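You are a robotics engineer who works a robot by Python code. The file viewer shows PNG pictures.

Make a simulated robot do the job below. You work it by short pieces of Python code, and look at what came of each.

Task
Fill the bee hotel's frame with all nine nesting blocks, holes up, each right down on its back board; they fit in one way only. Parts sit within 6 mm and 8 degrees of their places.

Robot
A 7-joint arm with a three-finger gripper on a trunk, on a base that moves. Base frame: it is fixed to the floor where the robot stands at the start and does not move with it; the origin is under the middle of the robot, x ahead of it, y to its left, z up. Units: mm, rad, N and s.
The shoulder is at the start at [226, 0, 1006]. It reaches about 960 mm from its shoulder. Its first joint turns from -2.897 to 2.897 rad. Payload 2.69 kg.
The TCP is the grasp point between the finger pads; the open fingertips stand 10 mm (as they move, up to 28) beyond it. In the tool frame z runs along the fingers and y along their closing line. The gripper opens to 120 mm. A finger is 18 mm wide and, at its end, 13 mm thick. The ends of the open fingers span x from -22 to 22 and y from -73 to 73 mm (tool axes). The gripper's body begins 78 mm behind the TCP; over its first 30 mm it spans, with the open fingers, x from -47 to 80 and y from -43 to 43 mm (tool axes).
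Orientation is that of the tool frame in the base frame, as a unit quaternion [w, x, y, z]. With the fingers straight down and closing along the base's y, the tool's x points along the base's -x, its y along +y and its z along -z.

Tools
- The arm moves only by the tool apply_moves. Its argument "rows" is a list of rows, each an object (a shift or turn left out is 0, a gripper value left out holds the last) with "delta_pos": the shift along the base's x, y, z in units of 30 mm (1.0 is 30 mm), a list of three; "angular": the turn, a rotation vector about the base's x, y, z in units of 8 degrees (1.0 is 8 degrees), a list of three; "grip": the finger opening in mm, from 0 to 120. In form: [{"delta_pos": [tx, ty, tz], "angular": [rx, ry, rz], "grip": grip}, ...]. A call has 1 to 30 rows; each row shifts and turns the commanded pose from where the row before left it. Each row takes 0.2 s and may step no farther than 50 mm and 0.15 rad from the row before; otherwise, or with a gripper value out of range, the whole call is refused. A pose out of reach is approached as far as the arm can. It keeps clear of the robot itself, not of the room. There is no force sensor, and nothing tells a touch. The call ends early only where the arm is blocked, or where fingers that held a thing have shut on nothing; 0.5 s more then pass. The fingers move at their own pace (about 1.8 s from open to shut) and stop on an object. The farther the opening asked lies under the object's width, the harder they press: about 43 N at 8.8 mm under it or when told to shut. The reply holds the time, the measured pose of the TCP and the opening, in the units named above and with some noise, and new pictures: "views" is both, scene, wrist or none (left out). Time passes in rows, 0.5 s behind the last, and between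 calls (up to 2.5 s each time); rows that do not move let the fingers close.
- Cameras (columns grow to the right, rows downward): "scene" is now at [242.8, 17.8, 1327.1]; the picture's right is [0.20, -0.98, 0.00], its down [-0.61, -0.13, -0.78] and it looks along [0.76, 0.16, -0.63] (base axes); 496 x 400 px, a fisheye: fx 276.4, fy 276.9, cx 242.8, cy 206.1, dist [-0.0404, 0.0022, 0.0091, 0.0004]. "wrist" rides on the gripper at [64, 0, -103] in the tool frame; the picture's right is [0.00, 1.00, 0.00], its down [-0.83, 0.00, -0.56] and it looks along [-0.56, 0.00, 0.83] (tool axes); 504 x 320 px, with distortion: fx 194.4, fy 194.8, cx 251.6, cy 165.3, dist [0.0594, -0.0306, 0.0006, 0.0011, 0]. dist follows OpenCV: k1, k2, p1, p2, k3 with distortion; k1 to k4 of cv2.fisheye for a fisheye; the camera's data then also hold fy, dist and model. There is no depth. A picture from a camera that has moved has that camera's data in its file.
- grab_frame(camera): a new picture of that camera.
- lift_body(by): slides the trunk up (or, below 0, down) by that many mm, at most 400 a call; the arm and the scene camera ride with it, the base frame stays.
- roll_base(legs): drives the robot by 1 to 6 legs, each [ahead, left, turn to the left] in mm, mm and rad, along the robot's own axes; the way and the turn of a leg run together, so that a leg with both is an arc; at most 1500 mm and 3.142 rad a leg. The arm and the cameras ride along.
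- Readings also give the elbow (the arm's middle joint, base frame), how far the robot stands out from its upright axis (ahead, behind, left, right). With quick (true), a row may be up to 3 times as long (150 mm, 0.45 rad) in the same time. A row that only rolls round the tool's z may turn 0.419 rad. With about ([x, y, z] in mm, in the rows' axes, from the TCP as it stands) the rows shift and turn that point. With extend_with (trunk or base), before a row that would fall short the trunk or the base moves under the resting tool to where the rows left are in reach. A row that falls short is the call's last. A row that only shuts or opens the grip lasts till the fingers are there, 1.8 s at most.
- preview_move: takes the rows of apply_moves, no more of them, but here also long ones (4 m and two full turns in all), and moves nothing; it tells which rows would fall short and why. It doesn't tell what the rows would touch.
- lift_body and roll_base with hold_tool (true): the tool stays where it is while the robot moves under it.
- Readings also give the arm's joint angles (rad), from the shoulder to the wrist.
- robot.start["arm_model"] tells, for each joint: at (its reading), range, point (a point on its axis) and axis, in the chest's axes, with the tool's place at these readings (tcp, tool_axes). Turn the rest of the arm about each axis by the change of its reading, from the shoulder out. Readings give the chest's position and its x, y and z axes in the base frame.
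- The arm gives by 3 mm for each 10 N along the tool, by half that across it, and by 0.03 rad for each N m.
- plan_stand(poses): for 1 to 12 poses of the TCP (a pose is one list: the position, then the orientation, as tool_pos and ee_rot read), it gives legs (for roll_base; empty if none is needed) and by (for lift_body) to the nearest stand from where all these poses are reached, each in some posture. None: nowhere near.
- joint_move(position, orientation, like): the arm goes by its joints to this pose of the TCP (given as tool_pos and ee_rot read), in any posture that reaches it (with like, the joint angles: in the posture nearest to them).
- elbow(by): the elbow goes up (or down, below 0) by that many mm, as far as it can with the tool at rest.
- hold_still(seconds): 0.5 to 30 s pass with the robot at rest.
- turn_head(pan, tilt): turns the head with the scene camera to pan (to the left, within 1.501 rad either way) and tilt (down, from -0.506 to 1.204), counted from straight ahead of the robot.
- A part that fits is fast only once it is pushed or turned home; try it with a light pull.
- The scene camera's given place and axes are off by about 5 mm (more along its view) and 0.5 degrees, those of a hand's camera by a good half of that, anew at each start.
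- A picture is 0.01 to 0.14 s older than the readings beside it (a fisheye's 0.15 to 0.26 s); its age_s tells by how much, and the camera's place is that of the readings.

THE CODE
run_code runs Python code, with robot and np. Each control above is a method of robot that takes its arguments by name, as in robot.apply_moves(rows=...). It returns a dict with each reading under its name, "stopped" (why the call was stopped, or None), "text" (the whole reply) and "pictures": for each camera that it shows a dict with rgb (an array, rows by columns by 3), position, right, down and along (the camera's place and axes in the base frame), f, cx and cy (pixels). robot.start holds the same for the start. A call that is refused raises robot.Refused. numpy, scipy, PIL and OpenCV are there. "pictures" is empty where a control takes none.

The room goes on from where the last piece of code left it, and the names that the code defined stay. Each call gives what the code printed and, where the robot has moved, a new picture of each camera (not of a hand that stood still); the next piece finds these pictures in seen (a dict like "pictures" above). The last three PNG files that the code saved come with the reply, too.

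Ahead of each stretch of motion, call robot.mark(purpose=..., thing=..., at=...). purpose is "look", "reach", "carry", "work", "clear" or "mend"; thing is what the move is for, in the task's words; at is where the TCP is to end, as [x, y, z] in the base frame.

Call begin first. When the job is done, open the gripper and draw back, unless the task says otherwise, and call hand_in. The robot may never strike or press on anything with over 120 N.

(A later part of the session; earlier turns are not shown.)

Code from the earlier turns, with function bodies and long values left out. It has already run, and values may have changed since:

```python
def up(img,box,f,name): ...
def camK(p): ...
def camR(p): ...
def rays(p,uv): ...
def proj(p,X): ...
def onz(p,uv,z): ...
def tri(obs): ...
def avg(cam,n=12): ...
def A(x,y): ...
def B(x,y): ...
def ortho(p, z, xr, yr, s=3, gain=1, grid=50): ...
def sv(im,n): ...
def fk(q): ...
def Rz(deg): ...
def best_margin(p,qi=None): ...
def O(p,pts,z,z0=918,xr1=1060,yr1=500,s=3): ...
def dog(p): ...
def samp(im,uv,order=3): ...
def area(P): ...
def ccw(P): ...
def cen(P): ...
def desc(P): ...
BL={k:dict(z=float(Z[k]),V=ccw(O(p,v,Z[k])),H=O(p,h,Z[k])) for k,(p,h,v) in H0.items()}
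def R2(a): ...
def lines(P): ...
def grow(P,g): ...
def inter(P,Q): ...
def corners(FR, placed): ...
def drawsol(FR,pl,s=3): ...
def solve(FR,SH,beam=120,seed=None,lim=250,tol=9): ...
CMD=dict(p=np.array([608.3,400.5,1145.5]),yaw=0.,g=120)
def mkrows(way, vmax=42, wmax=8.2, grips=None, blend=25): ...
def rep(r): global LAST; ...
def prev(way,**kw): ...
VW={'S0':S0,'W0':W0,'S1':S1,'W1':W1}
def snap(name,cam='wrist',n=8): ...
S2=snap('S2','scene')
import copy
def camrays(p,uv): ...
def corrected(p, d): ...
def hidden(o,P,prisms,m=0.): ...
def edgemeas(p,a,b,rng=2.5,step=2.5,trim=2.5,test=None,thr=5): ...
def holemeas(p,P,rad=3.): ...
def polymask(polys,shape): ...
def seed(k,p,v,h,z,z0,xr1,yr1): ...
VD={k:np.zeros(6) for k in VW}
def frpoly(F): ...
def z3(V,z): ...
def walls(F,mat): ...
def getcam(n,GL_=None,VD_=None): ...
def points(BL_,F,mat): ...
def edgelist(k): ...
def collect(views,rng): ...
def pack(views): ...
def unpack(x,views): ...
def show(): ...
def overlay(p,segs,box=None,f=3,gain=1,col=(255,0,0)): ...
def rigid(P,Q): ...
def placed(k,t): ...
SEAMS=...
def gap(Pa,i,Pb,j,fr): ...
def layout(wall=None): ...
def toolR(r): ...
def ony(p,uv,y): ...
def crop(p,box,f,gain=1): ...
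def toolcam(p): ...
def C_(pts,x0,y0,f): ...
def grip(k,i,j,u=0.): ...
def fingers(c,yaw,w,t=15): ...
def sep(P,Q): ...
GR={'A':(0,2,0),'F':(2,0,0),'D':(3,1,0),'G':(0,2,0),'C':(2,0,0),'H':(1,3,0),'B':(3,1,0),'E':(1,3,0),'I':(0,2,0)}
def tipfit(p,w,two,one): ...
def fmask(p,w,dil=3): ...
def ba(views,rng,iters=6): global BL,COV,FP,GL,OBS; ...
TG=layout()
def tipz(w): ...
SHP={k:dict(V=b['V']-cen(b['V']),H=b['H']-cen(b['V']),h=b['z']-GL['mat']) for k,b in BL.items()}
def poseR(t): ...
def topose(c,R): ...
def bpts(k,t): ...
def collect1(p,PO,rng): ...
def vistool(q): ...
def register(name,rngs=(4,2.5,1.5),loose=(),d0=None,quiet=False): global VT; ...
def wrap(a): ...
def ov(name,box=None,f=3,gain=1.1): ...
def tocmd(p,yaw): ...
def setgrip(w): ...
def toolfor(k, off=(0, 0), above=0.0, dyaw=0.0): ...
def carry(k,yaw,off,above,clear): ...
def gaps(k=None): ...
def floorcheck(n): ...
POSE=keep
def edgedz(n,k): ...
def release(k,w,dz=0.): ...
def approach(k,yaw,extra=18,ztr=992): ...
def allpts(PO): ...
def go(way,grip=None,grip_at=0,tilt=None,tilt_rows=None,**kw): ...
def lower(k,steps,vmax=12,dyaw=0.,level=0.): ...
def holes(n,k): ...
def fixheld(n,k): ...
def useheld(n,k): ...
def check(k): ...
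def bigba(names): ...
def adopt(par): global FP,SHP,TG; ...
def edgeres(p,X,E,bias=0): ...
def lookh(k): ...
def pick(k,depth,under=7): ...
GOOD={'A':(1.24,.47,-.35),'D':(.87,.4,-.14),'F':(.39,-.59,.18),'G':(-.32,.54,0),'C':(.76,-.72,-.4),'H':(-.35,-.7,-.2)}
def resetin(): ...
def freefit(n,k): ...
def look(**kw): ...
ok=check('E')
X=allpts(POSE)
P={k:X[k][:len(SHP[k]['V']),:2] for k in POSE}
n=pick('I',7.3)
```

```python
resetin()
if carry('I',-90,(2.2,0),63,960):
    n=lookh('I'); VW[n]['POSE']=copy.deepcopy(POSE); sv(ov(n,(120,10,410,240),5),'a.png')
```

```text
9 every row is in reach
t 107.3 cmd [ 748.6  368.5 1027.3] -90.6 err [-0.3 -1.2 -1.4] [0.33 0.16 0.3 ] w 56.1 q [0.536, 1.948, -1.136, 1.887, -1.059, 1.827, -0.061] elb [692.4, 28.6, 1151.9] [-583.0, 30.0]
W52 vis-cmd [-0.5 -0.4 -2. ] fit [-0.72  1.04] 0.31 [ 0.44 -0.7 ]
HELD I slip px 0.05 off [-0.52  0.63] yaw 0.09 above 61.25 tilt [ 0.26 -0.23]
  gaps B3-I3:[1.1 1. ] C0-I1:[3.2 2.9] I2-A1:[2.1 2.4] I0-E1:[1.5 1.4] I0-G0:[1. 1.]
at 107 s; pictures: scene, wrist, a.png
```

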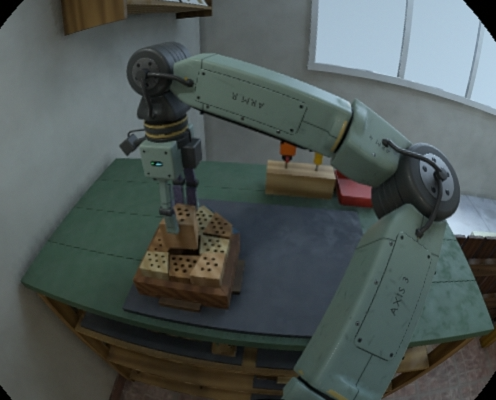

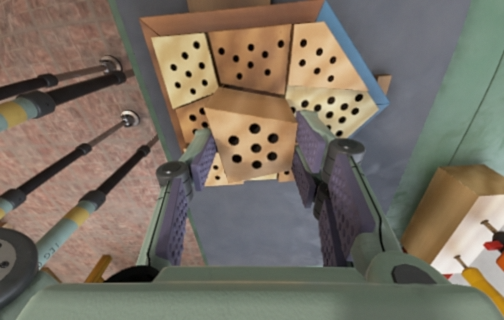

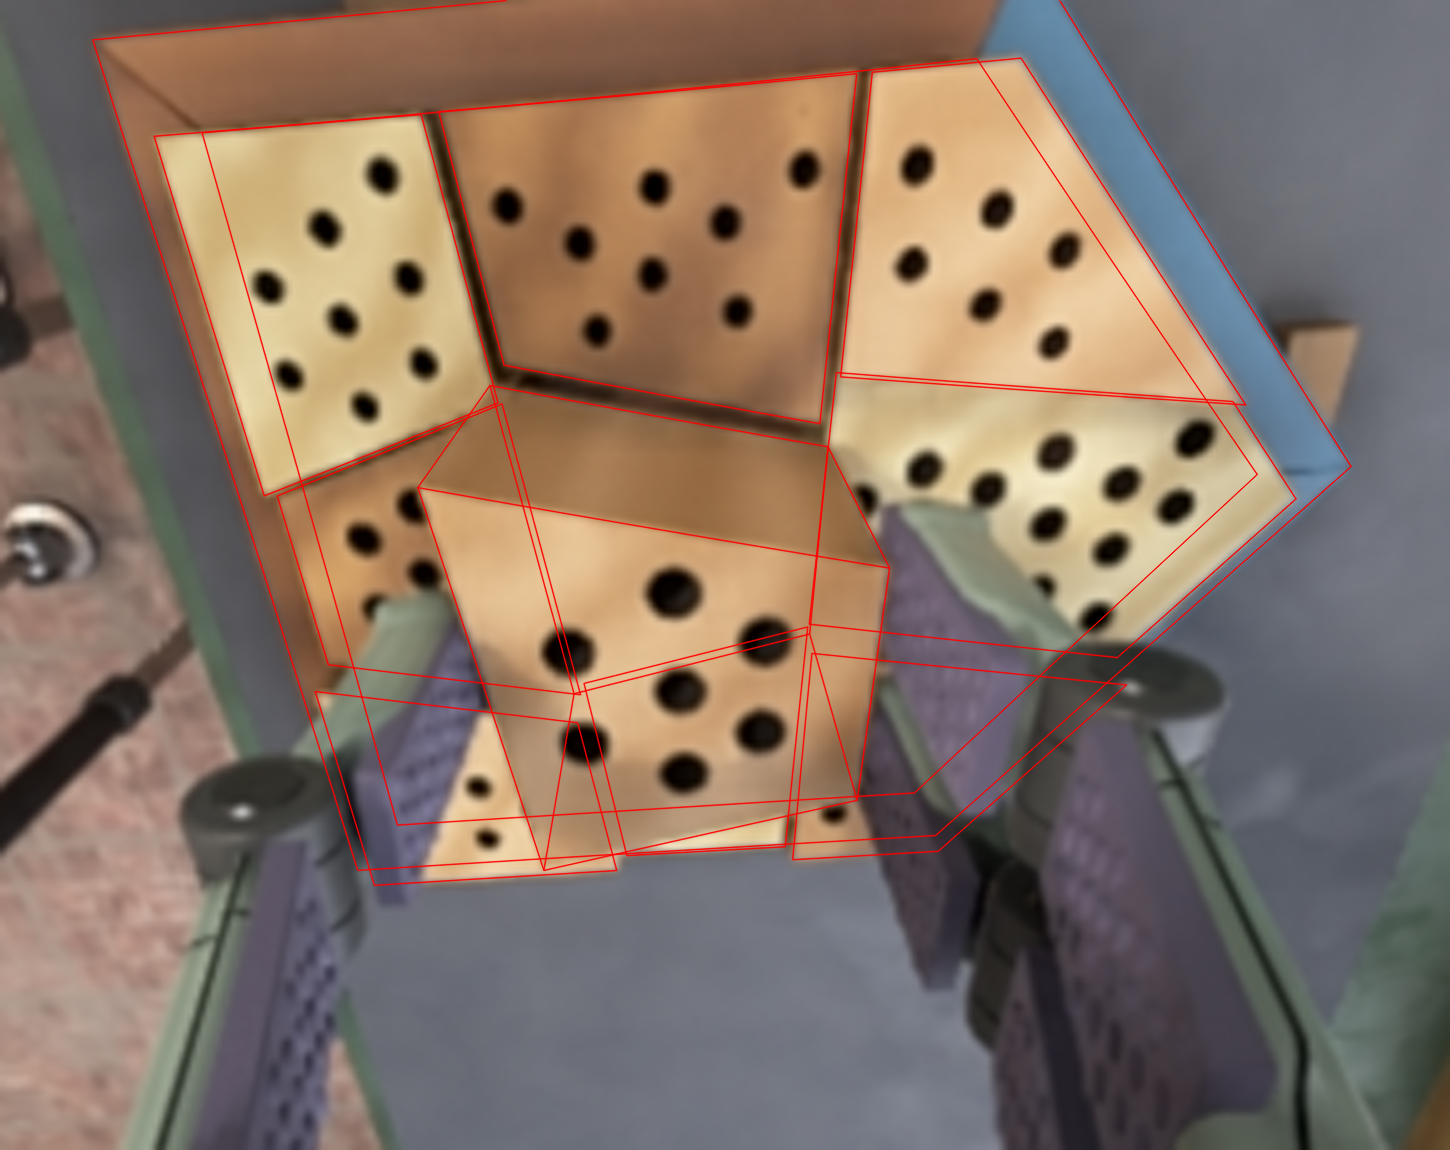

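```python
lower('I',[((-.1,.2),55),((-.3,.2),-.2)],vmax=11,dyaw=-.1); resetin(); n=lookh('I')
```

```text
t 109.4 cmd [748.6 367.8 965.8] -90.8 err [ 1.  -0.4 -0.7] [ 0.32 -0.    0.  ] w 56.1 q [0.559, 1.873, -1.227, 1.993, -1.147, 1.738, -0.033] elb [700.2, 15.6, 1123.3] [-583.0, 30.0]
W53 vis-cmd [ 1.2 -0.9 -1.6] fit [ 1.04 -0.68] 0.01 [-0.15 -1.24]
HELD I slip px 0.05 off [ 1.1  -0.63] yaw -0.4 above 0.26 tilt [ 0.12 -0.07]
  gaps B3-I3:[2.1 2.7] C0-I1:[0.8 1.3] I2-A1:[0.9 0.9] I0-E1:[2.9 2.3] I0-G0:[2.3 2.3]
at 109 s; pictures: scene, wrist
```

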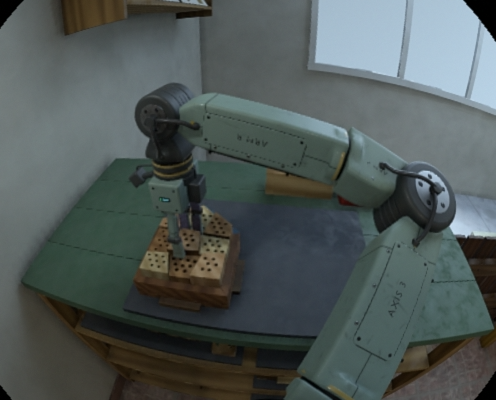

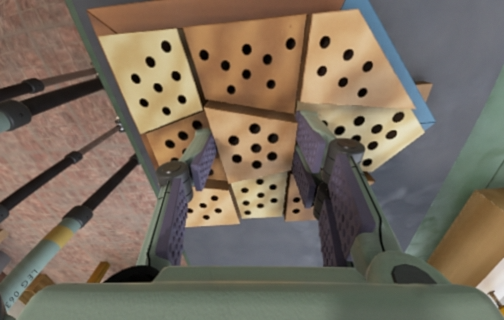

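```python
release('I',65); resetin(); ok=check('I')
robot.mark(purpose='clear',thing="bee hotel's frame",at=[760,368,1075])
go([([*CMD['p'][:2],1000],CMD['yaw']),([760,368,1075],CMD['yaw'])],grip=120,grip_at=2,vmax=25)
resetin(); n=look(); gaps(); SF=snap('SF','scene')
sv(ov(n,(140,0,370,200),6),'a.png'); sv(crop(SF,(120,180,270,320),8,1.7),'b.png')
```

```text
t 109.9 cmd [748.6 367.8 965.8] -90.8 err [ 1.  -0.4 -0.6] [ 0.32 -0.    0.  ] w 65.2 q [0.559, 1.873, -1.227, 1.991, -1.147, 1.738, -0.033] elb [700.2, 15.6, 1123.3] [-583.0, 30.0]
I free: off [1.07 0.27] yaw -0.29 above -0.58 tilt [ 0.1  -0.58]
  gaps B3-I3:[1.4 1.8] C0-I1:[1.8 2.1] I2-A1:[1.1 1.2] I0-E1:[2.6 2.7] I0-G0:[2.2 2.2]
t 111.6 cmd [ 760.  368. 1075.] -90.8 err [ 0.1 -1.9 -1.6] [0.24 0.24 0.  ] w 119.9 q [0.513, 2.011, -1.098, 1.752, -1.016, 1.904, -0.115] elb [686.4, 40.4, 1174.5] [-583.0, 30.0]
W55 cam [ 0.86  0.59  0.85 -0.06 -0.1  -0.04] sd [0.33 0.34 0.14 0.08 0.06 0.04] A:67/0.37 B:59/0.50 C:16/0.29 D:42/0.34 E:43/0.56 F:42/0.33 G:64/0.49 H:52/0.43 I:48/0.33 fr:153/0.46
  tcp [ 761.2  366.1 1073.3] vis-cmd [ 1.16 -1.92 -1.7 ] tilt [0.19 0.32] dyaw -0.01
   A in off target [1.12 0.56] yaw -0.21 above floor 0.04 tilt [ 0.   -0.01] sd [0.07 0.07 0.1  0.05 0.05 0.09]
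   B in off target [0.48 0.9 ] yaw -0.11 above floor -0.01 tilt [ 0. -0.] sd [0.09 0.05 0.1  0.05 0.05 0.08]
   C in off target [ 0.46 -0.42] yaw -0.37 above floor -0.0 tilt [0. 0.] sd [0.1  0.1  0.1  0.05 0.05 0.27]
   D in off target [0.99 0.31] yaw -0.06 above floor 0.01 tilt [ 0. -0.] sd [0.09 0.07 0.1  0.05 0.05 0.09]
   E in off target [-0.42  0.03] yaw -0.0 above floor -0.01 tilt [ 0. -0.] sd [0.08 0.08 0.1  0.05 0.05 0.17]
   F in off target [ 0.41 -0.39] yaw 0.14 above floor -0.01 tilt [ 0.01 -0.  ] sd [0.1  0.09 0.1  0.05 0.05 0.15]
   G in off target [-0.2   0.61] yaw -0.1 above floor -0.03 tilt [-0.  0.] sd [0.07 0.06 0.1  0.05 0.05 0.12]
   H in off target [-0.42 -0.67] yaw 0.02 above floor 0.0 tilt [0.01 0.  ] sd [0.09 0.09 0.1  0.05 0.05 0.18]
   I in off target [1.03 0.6 ] yaw -0.38 above floor 0.01 tilt [-0.  0.] sd [0.1  0.07 0.1  0.05 0.05 0.14]
  gaps G2-fr0:[1.1 1. ] E3-fr0:[0.9 0.9] H2-fr0:[0.8 0.8] H3-fr1:[0.6 0.6] C2-fr1:[1.  0.8] F0-fr1:[0.8 0.9] F1-fr2:[0.7 0.9] A3-fr2:[0.6 0.6] A4-fr3:[0.3 0. ] D0-fr3:[0.4 0.3] D1-fr4:[1.1 1. ] B1-fr4:[0.5 0.4] G1-fr4:[0.7 0.5] D3-A0:[0.8 0.9] F2-A2:[2.1 2.3] B3-I3:[1.  1.6] C0-I1:[2.  2.2] G3-E2:[1.7 1.4] H1-E0:[1.7 1.8] D2-B0:[1.5 1.8] B0-A1:[2.1 2.1] I2-A1:[1.1 1. ] F3-C3:[0.8 1.4] C3-A1:[1.4 1.4] B2-G0:[1.9 2.1] I0-E1:[2.9 2.6] H0-C1:[1.9 2.1] I0-G0:[2.4 2.4] C1-E1:[2.1 2. ]
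at 112 s; pictures: scene, wrist, a.png, b.png
```

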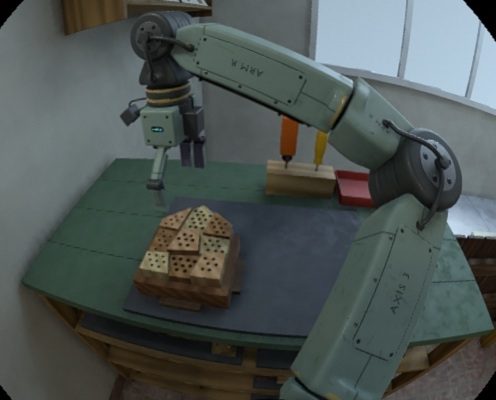

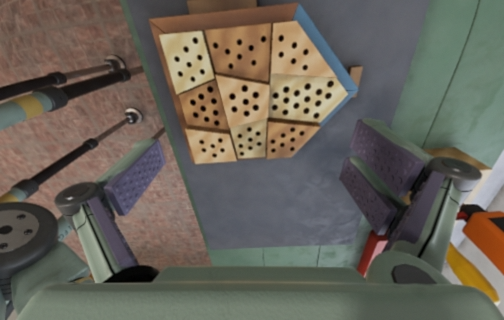

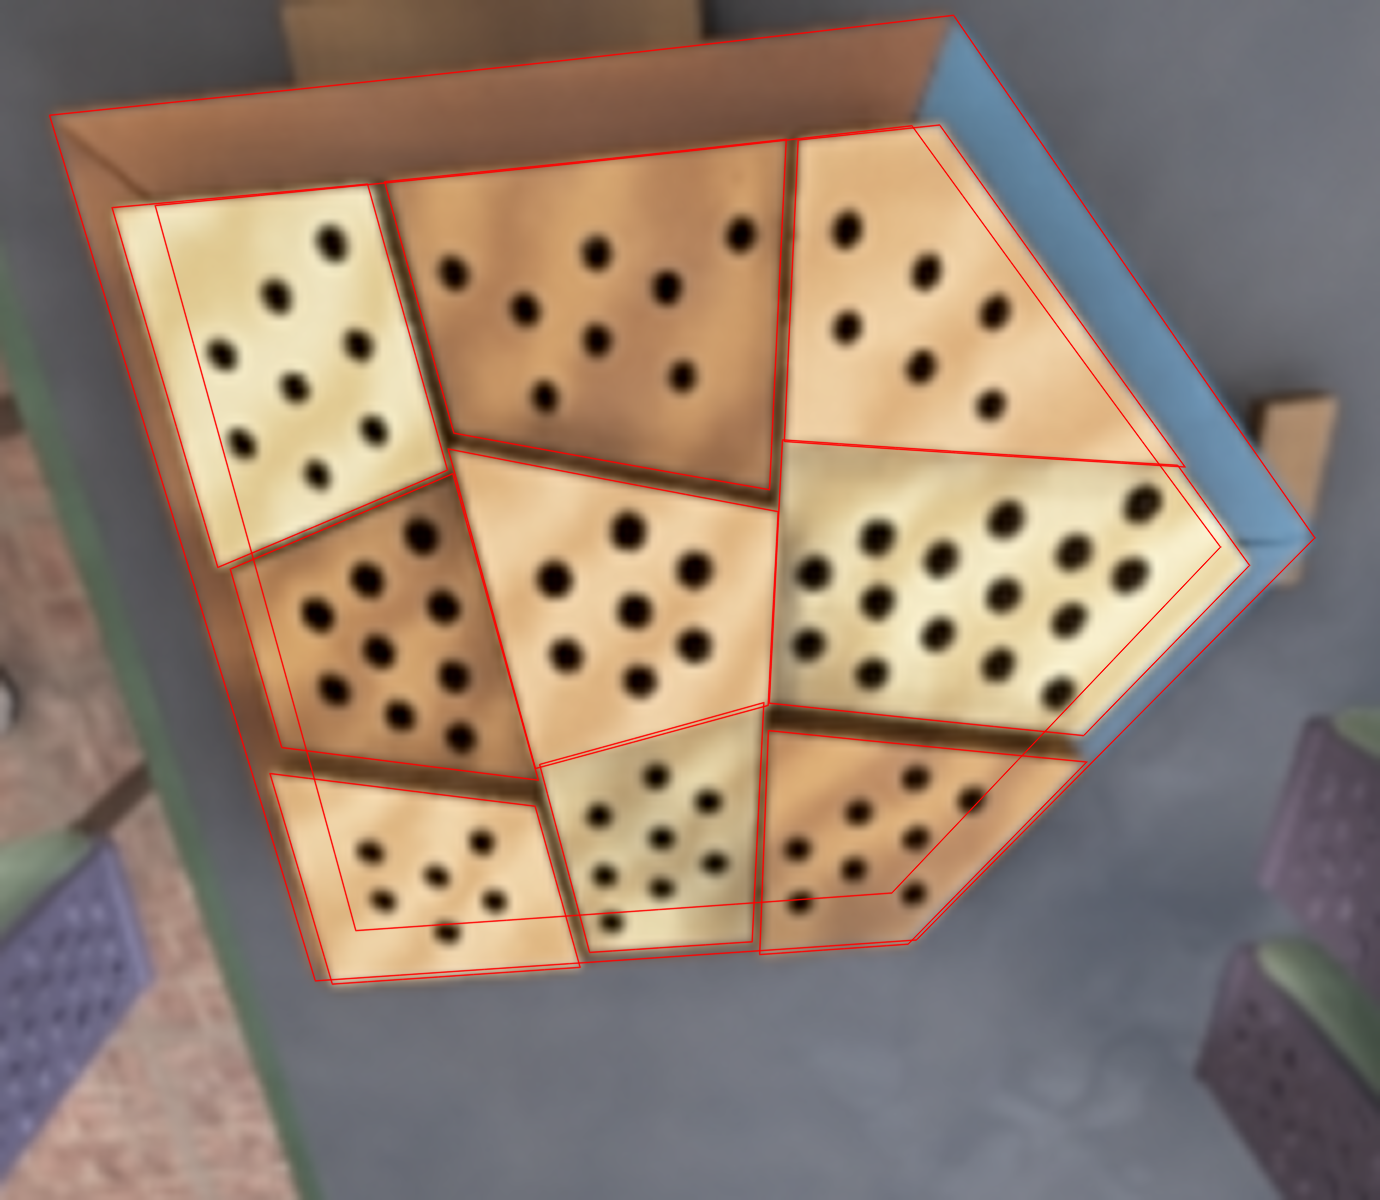

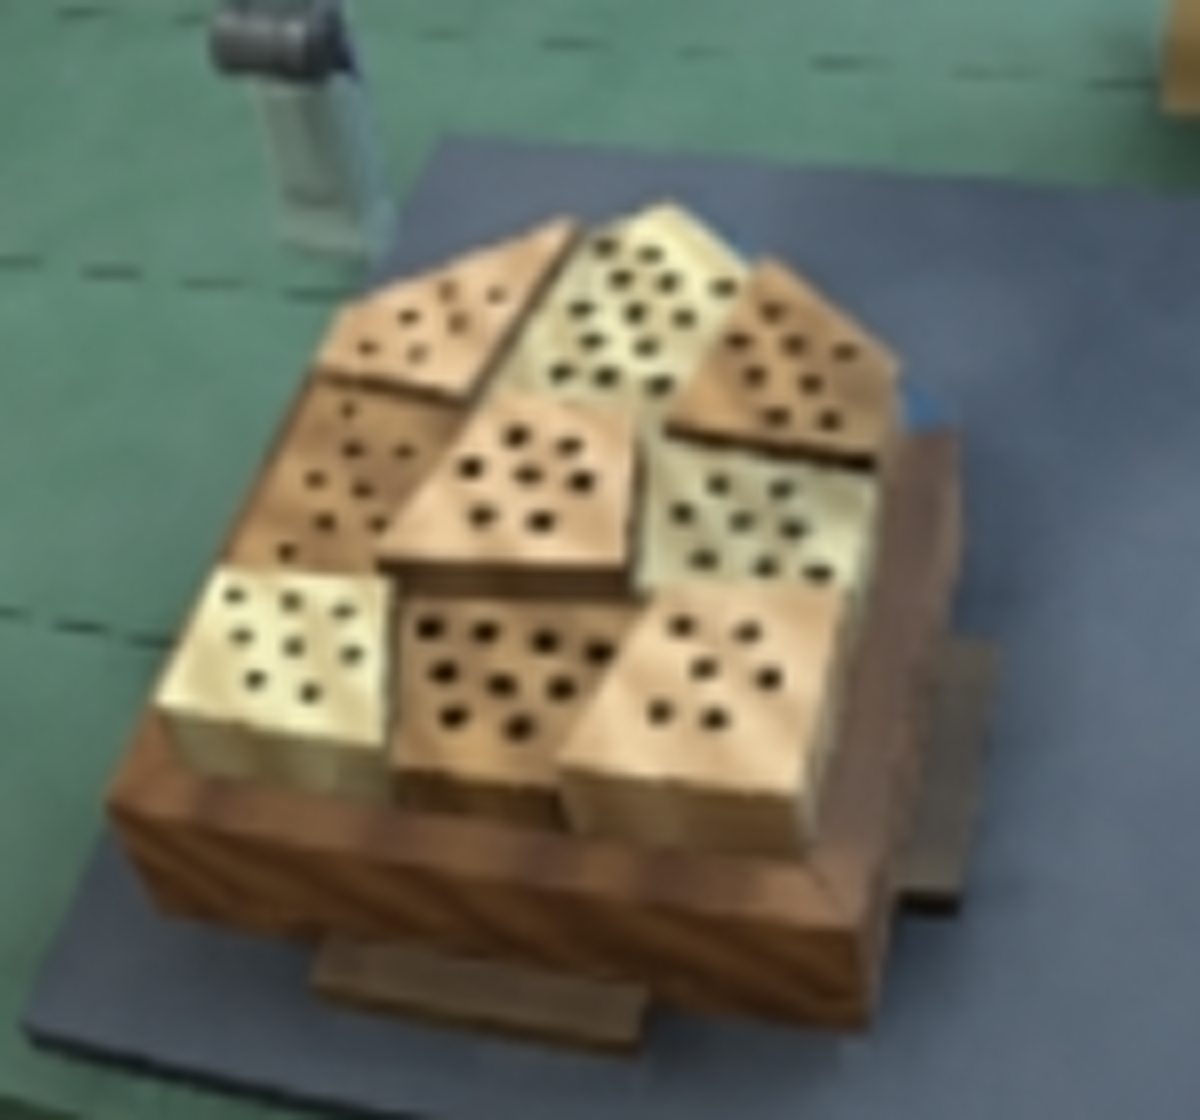

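```python
par2=bigba([f'W{i}' for i in list(range(6,30))+list(range(41,56)) if i not in(9,10)])
print(np.abs(SF['rgb'][128:195,262:335]-S2['rgb'][128:195,262:335]).mean())
sv(np.hstack([crop(S2,(255,110,375,215),6,1.5),crop(SF,(255,110,375,215),6,1.5)]),'a.png')
```

```text
mad 0.41 frame [669.47 355.44   4.27 151.81 136.32  65.87  14.14 917.48 886.55] mat [872.47] bias [0.08]
A top 919.7 rise [13.93] <0:139.1> 74.5 <1:86.1> 50.2 <2:96.4> 67.7 <3:119.9> 42.8 <4:98.4> 25.9 area 4211
B top 921.05 rise [14.68] <0:80.6> 52.8 <1:85.3> 66.5 <2:84.0> 38.2 <3:110.1> 60.0 area 2824
C top 923.71 rise [14.25] <0:73.9> 49.7 <1:95.3> 48.2 <2:96.1> 38.8 <3:94.8> 57.9 area 2312
D top 927.63 rise [13.92] <0:40.5> 71.0 <1:131.2> 22.4 <2:94.2> 43.1 <3:94.0> 73.1 area 2168
E top 919.7 rise [13.64] <0:102.1> 55.8 <1:71.5> 63.2 <2:80.0> 49.5 <3:106.4> 37.2 area 2554
F top 929.76 rise [14.07] <0:85.6> 34.1 <1:130.9> 54.5 <2:60.0> 66.8 <3:83.5> 54.0 area 2494
G top 925.72 rise [14.] <0:100.1> 43.2 <1:96.0> 43.3 <2:90.0> 56.8 <3:73.9> 49.7 area 2287
H top 929.6 rise [14.13] <0:84.0> 41.4 <1:108.0> 56.2 <2:77.9> 52.9 <3:90.1> 59.2 area 2670
I top 931.62 rise [13.39] <0:69.6> 61.3 <1:84.9> 50.1 <2:105.8> 36.4 <3:99.7> 60.5 area 2616
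7.0578785
at 112 s; pictures: a.png
```

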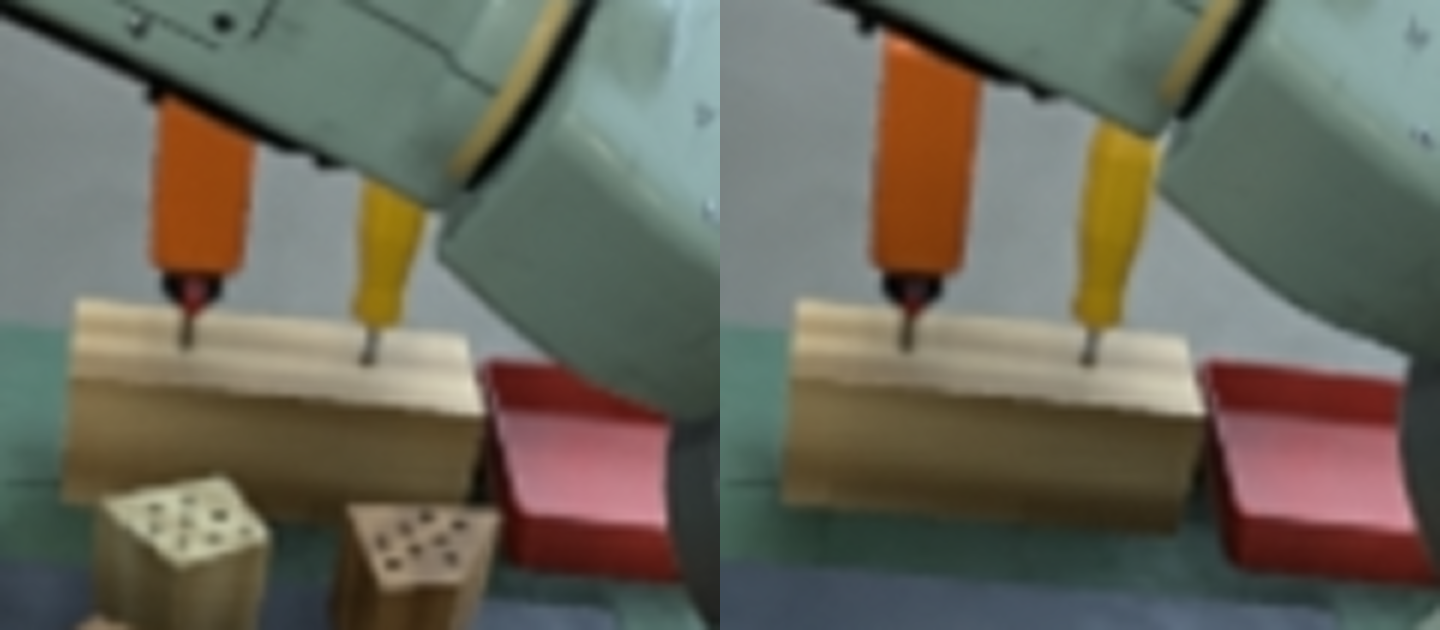

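Request:
hand_in()

```text
Handed in.
```

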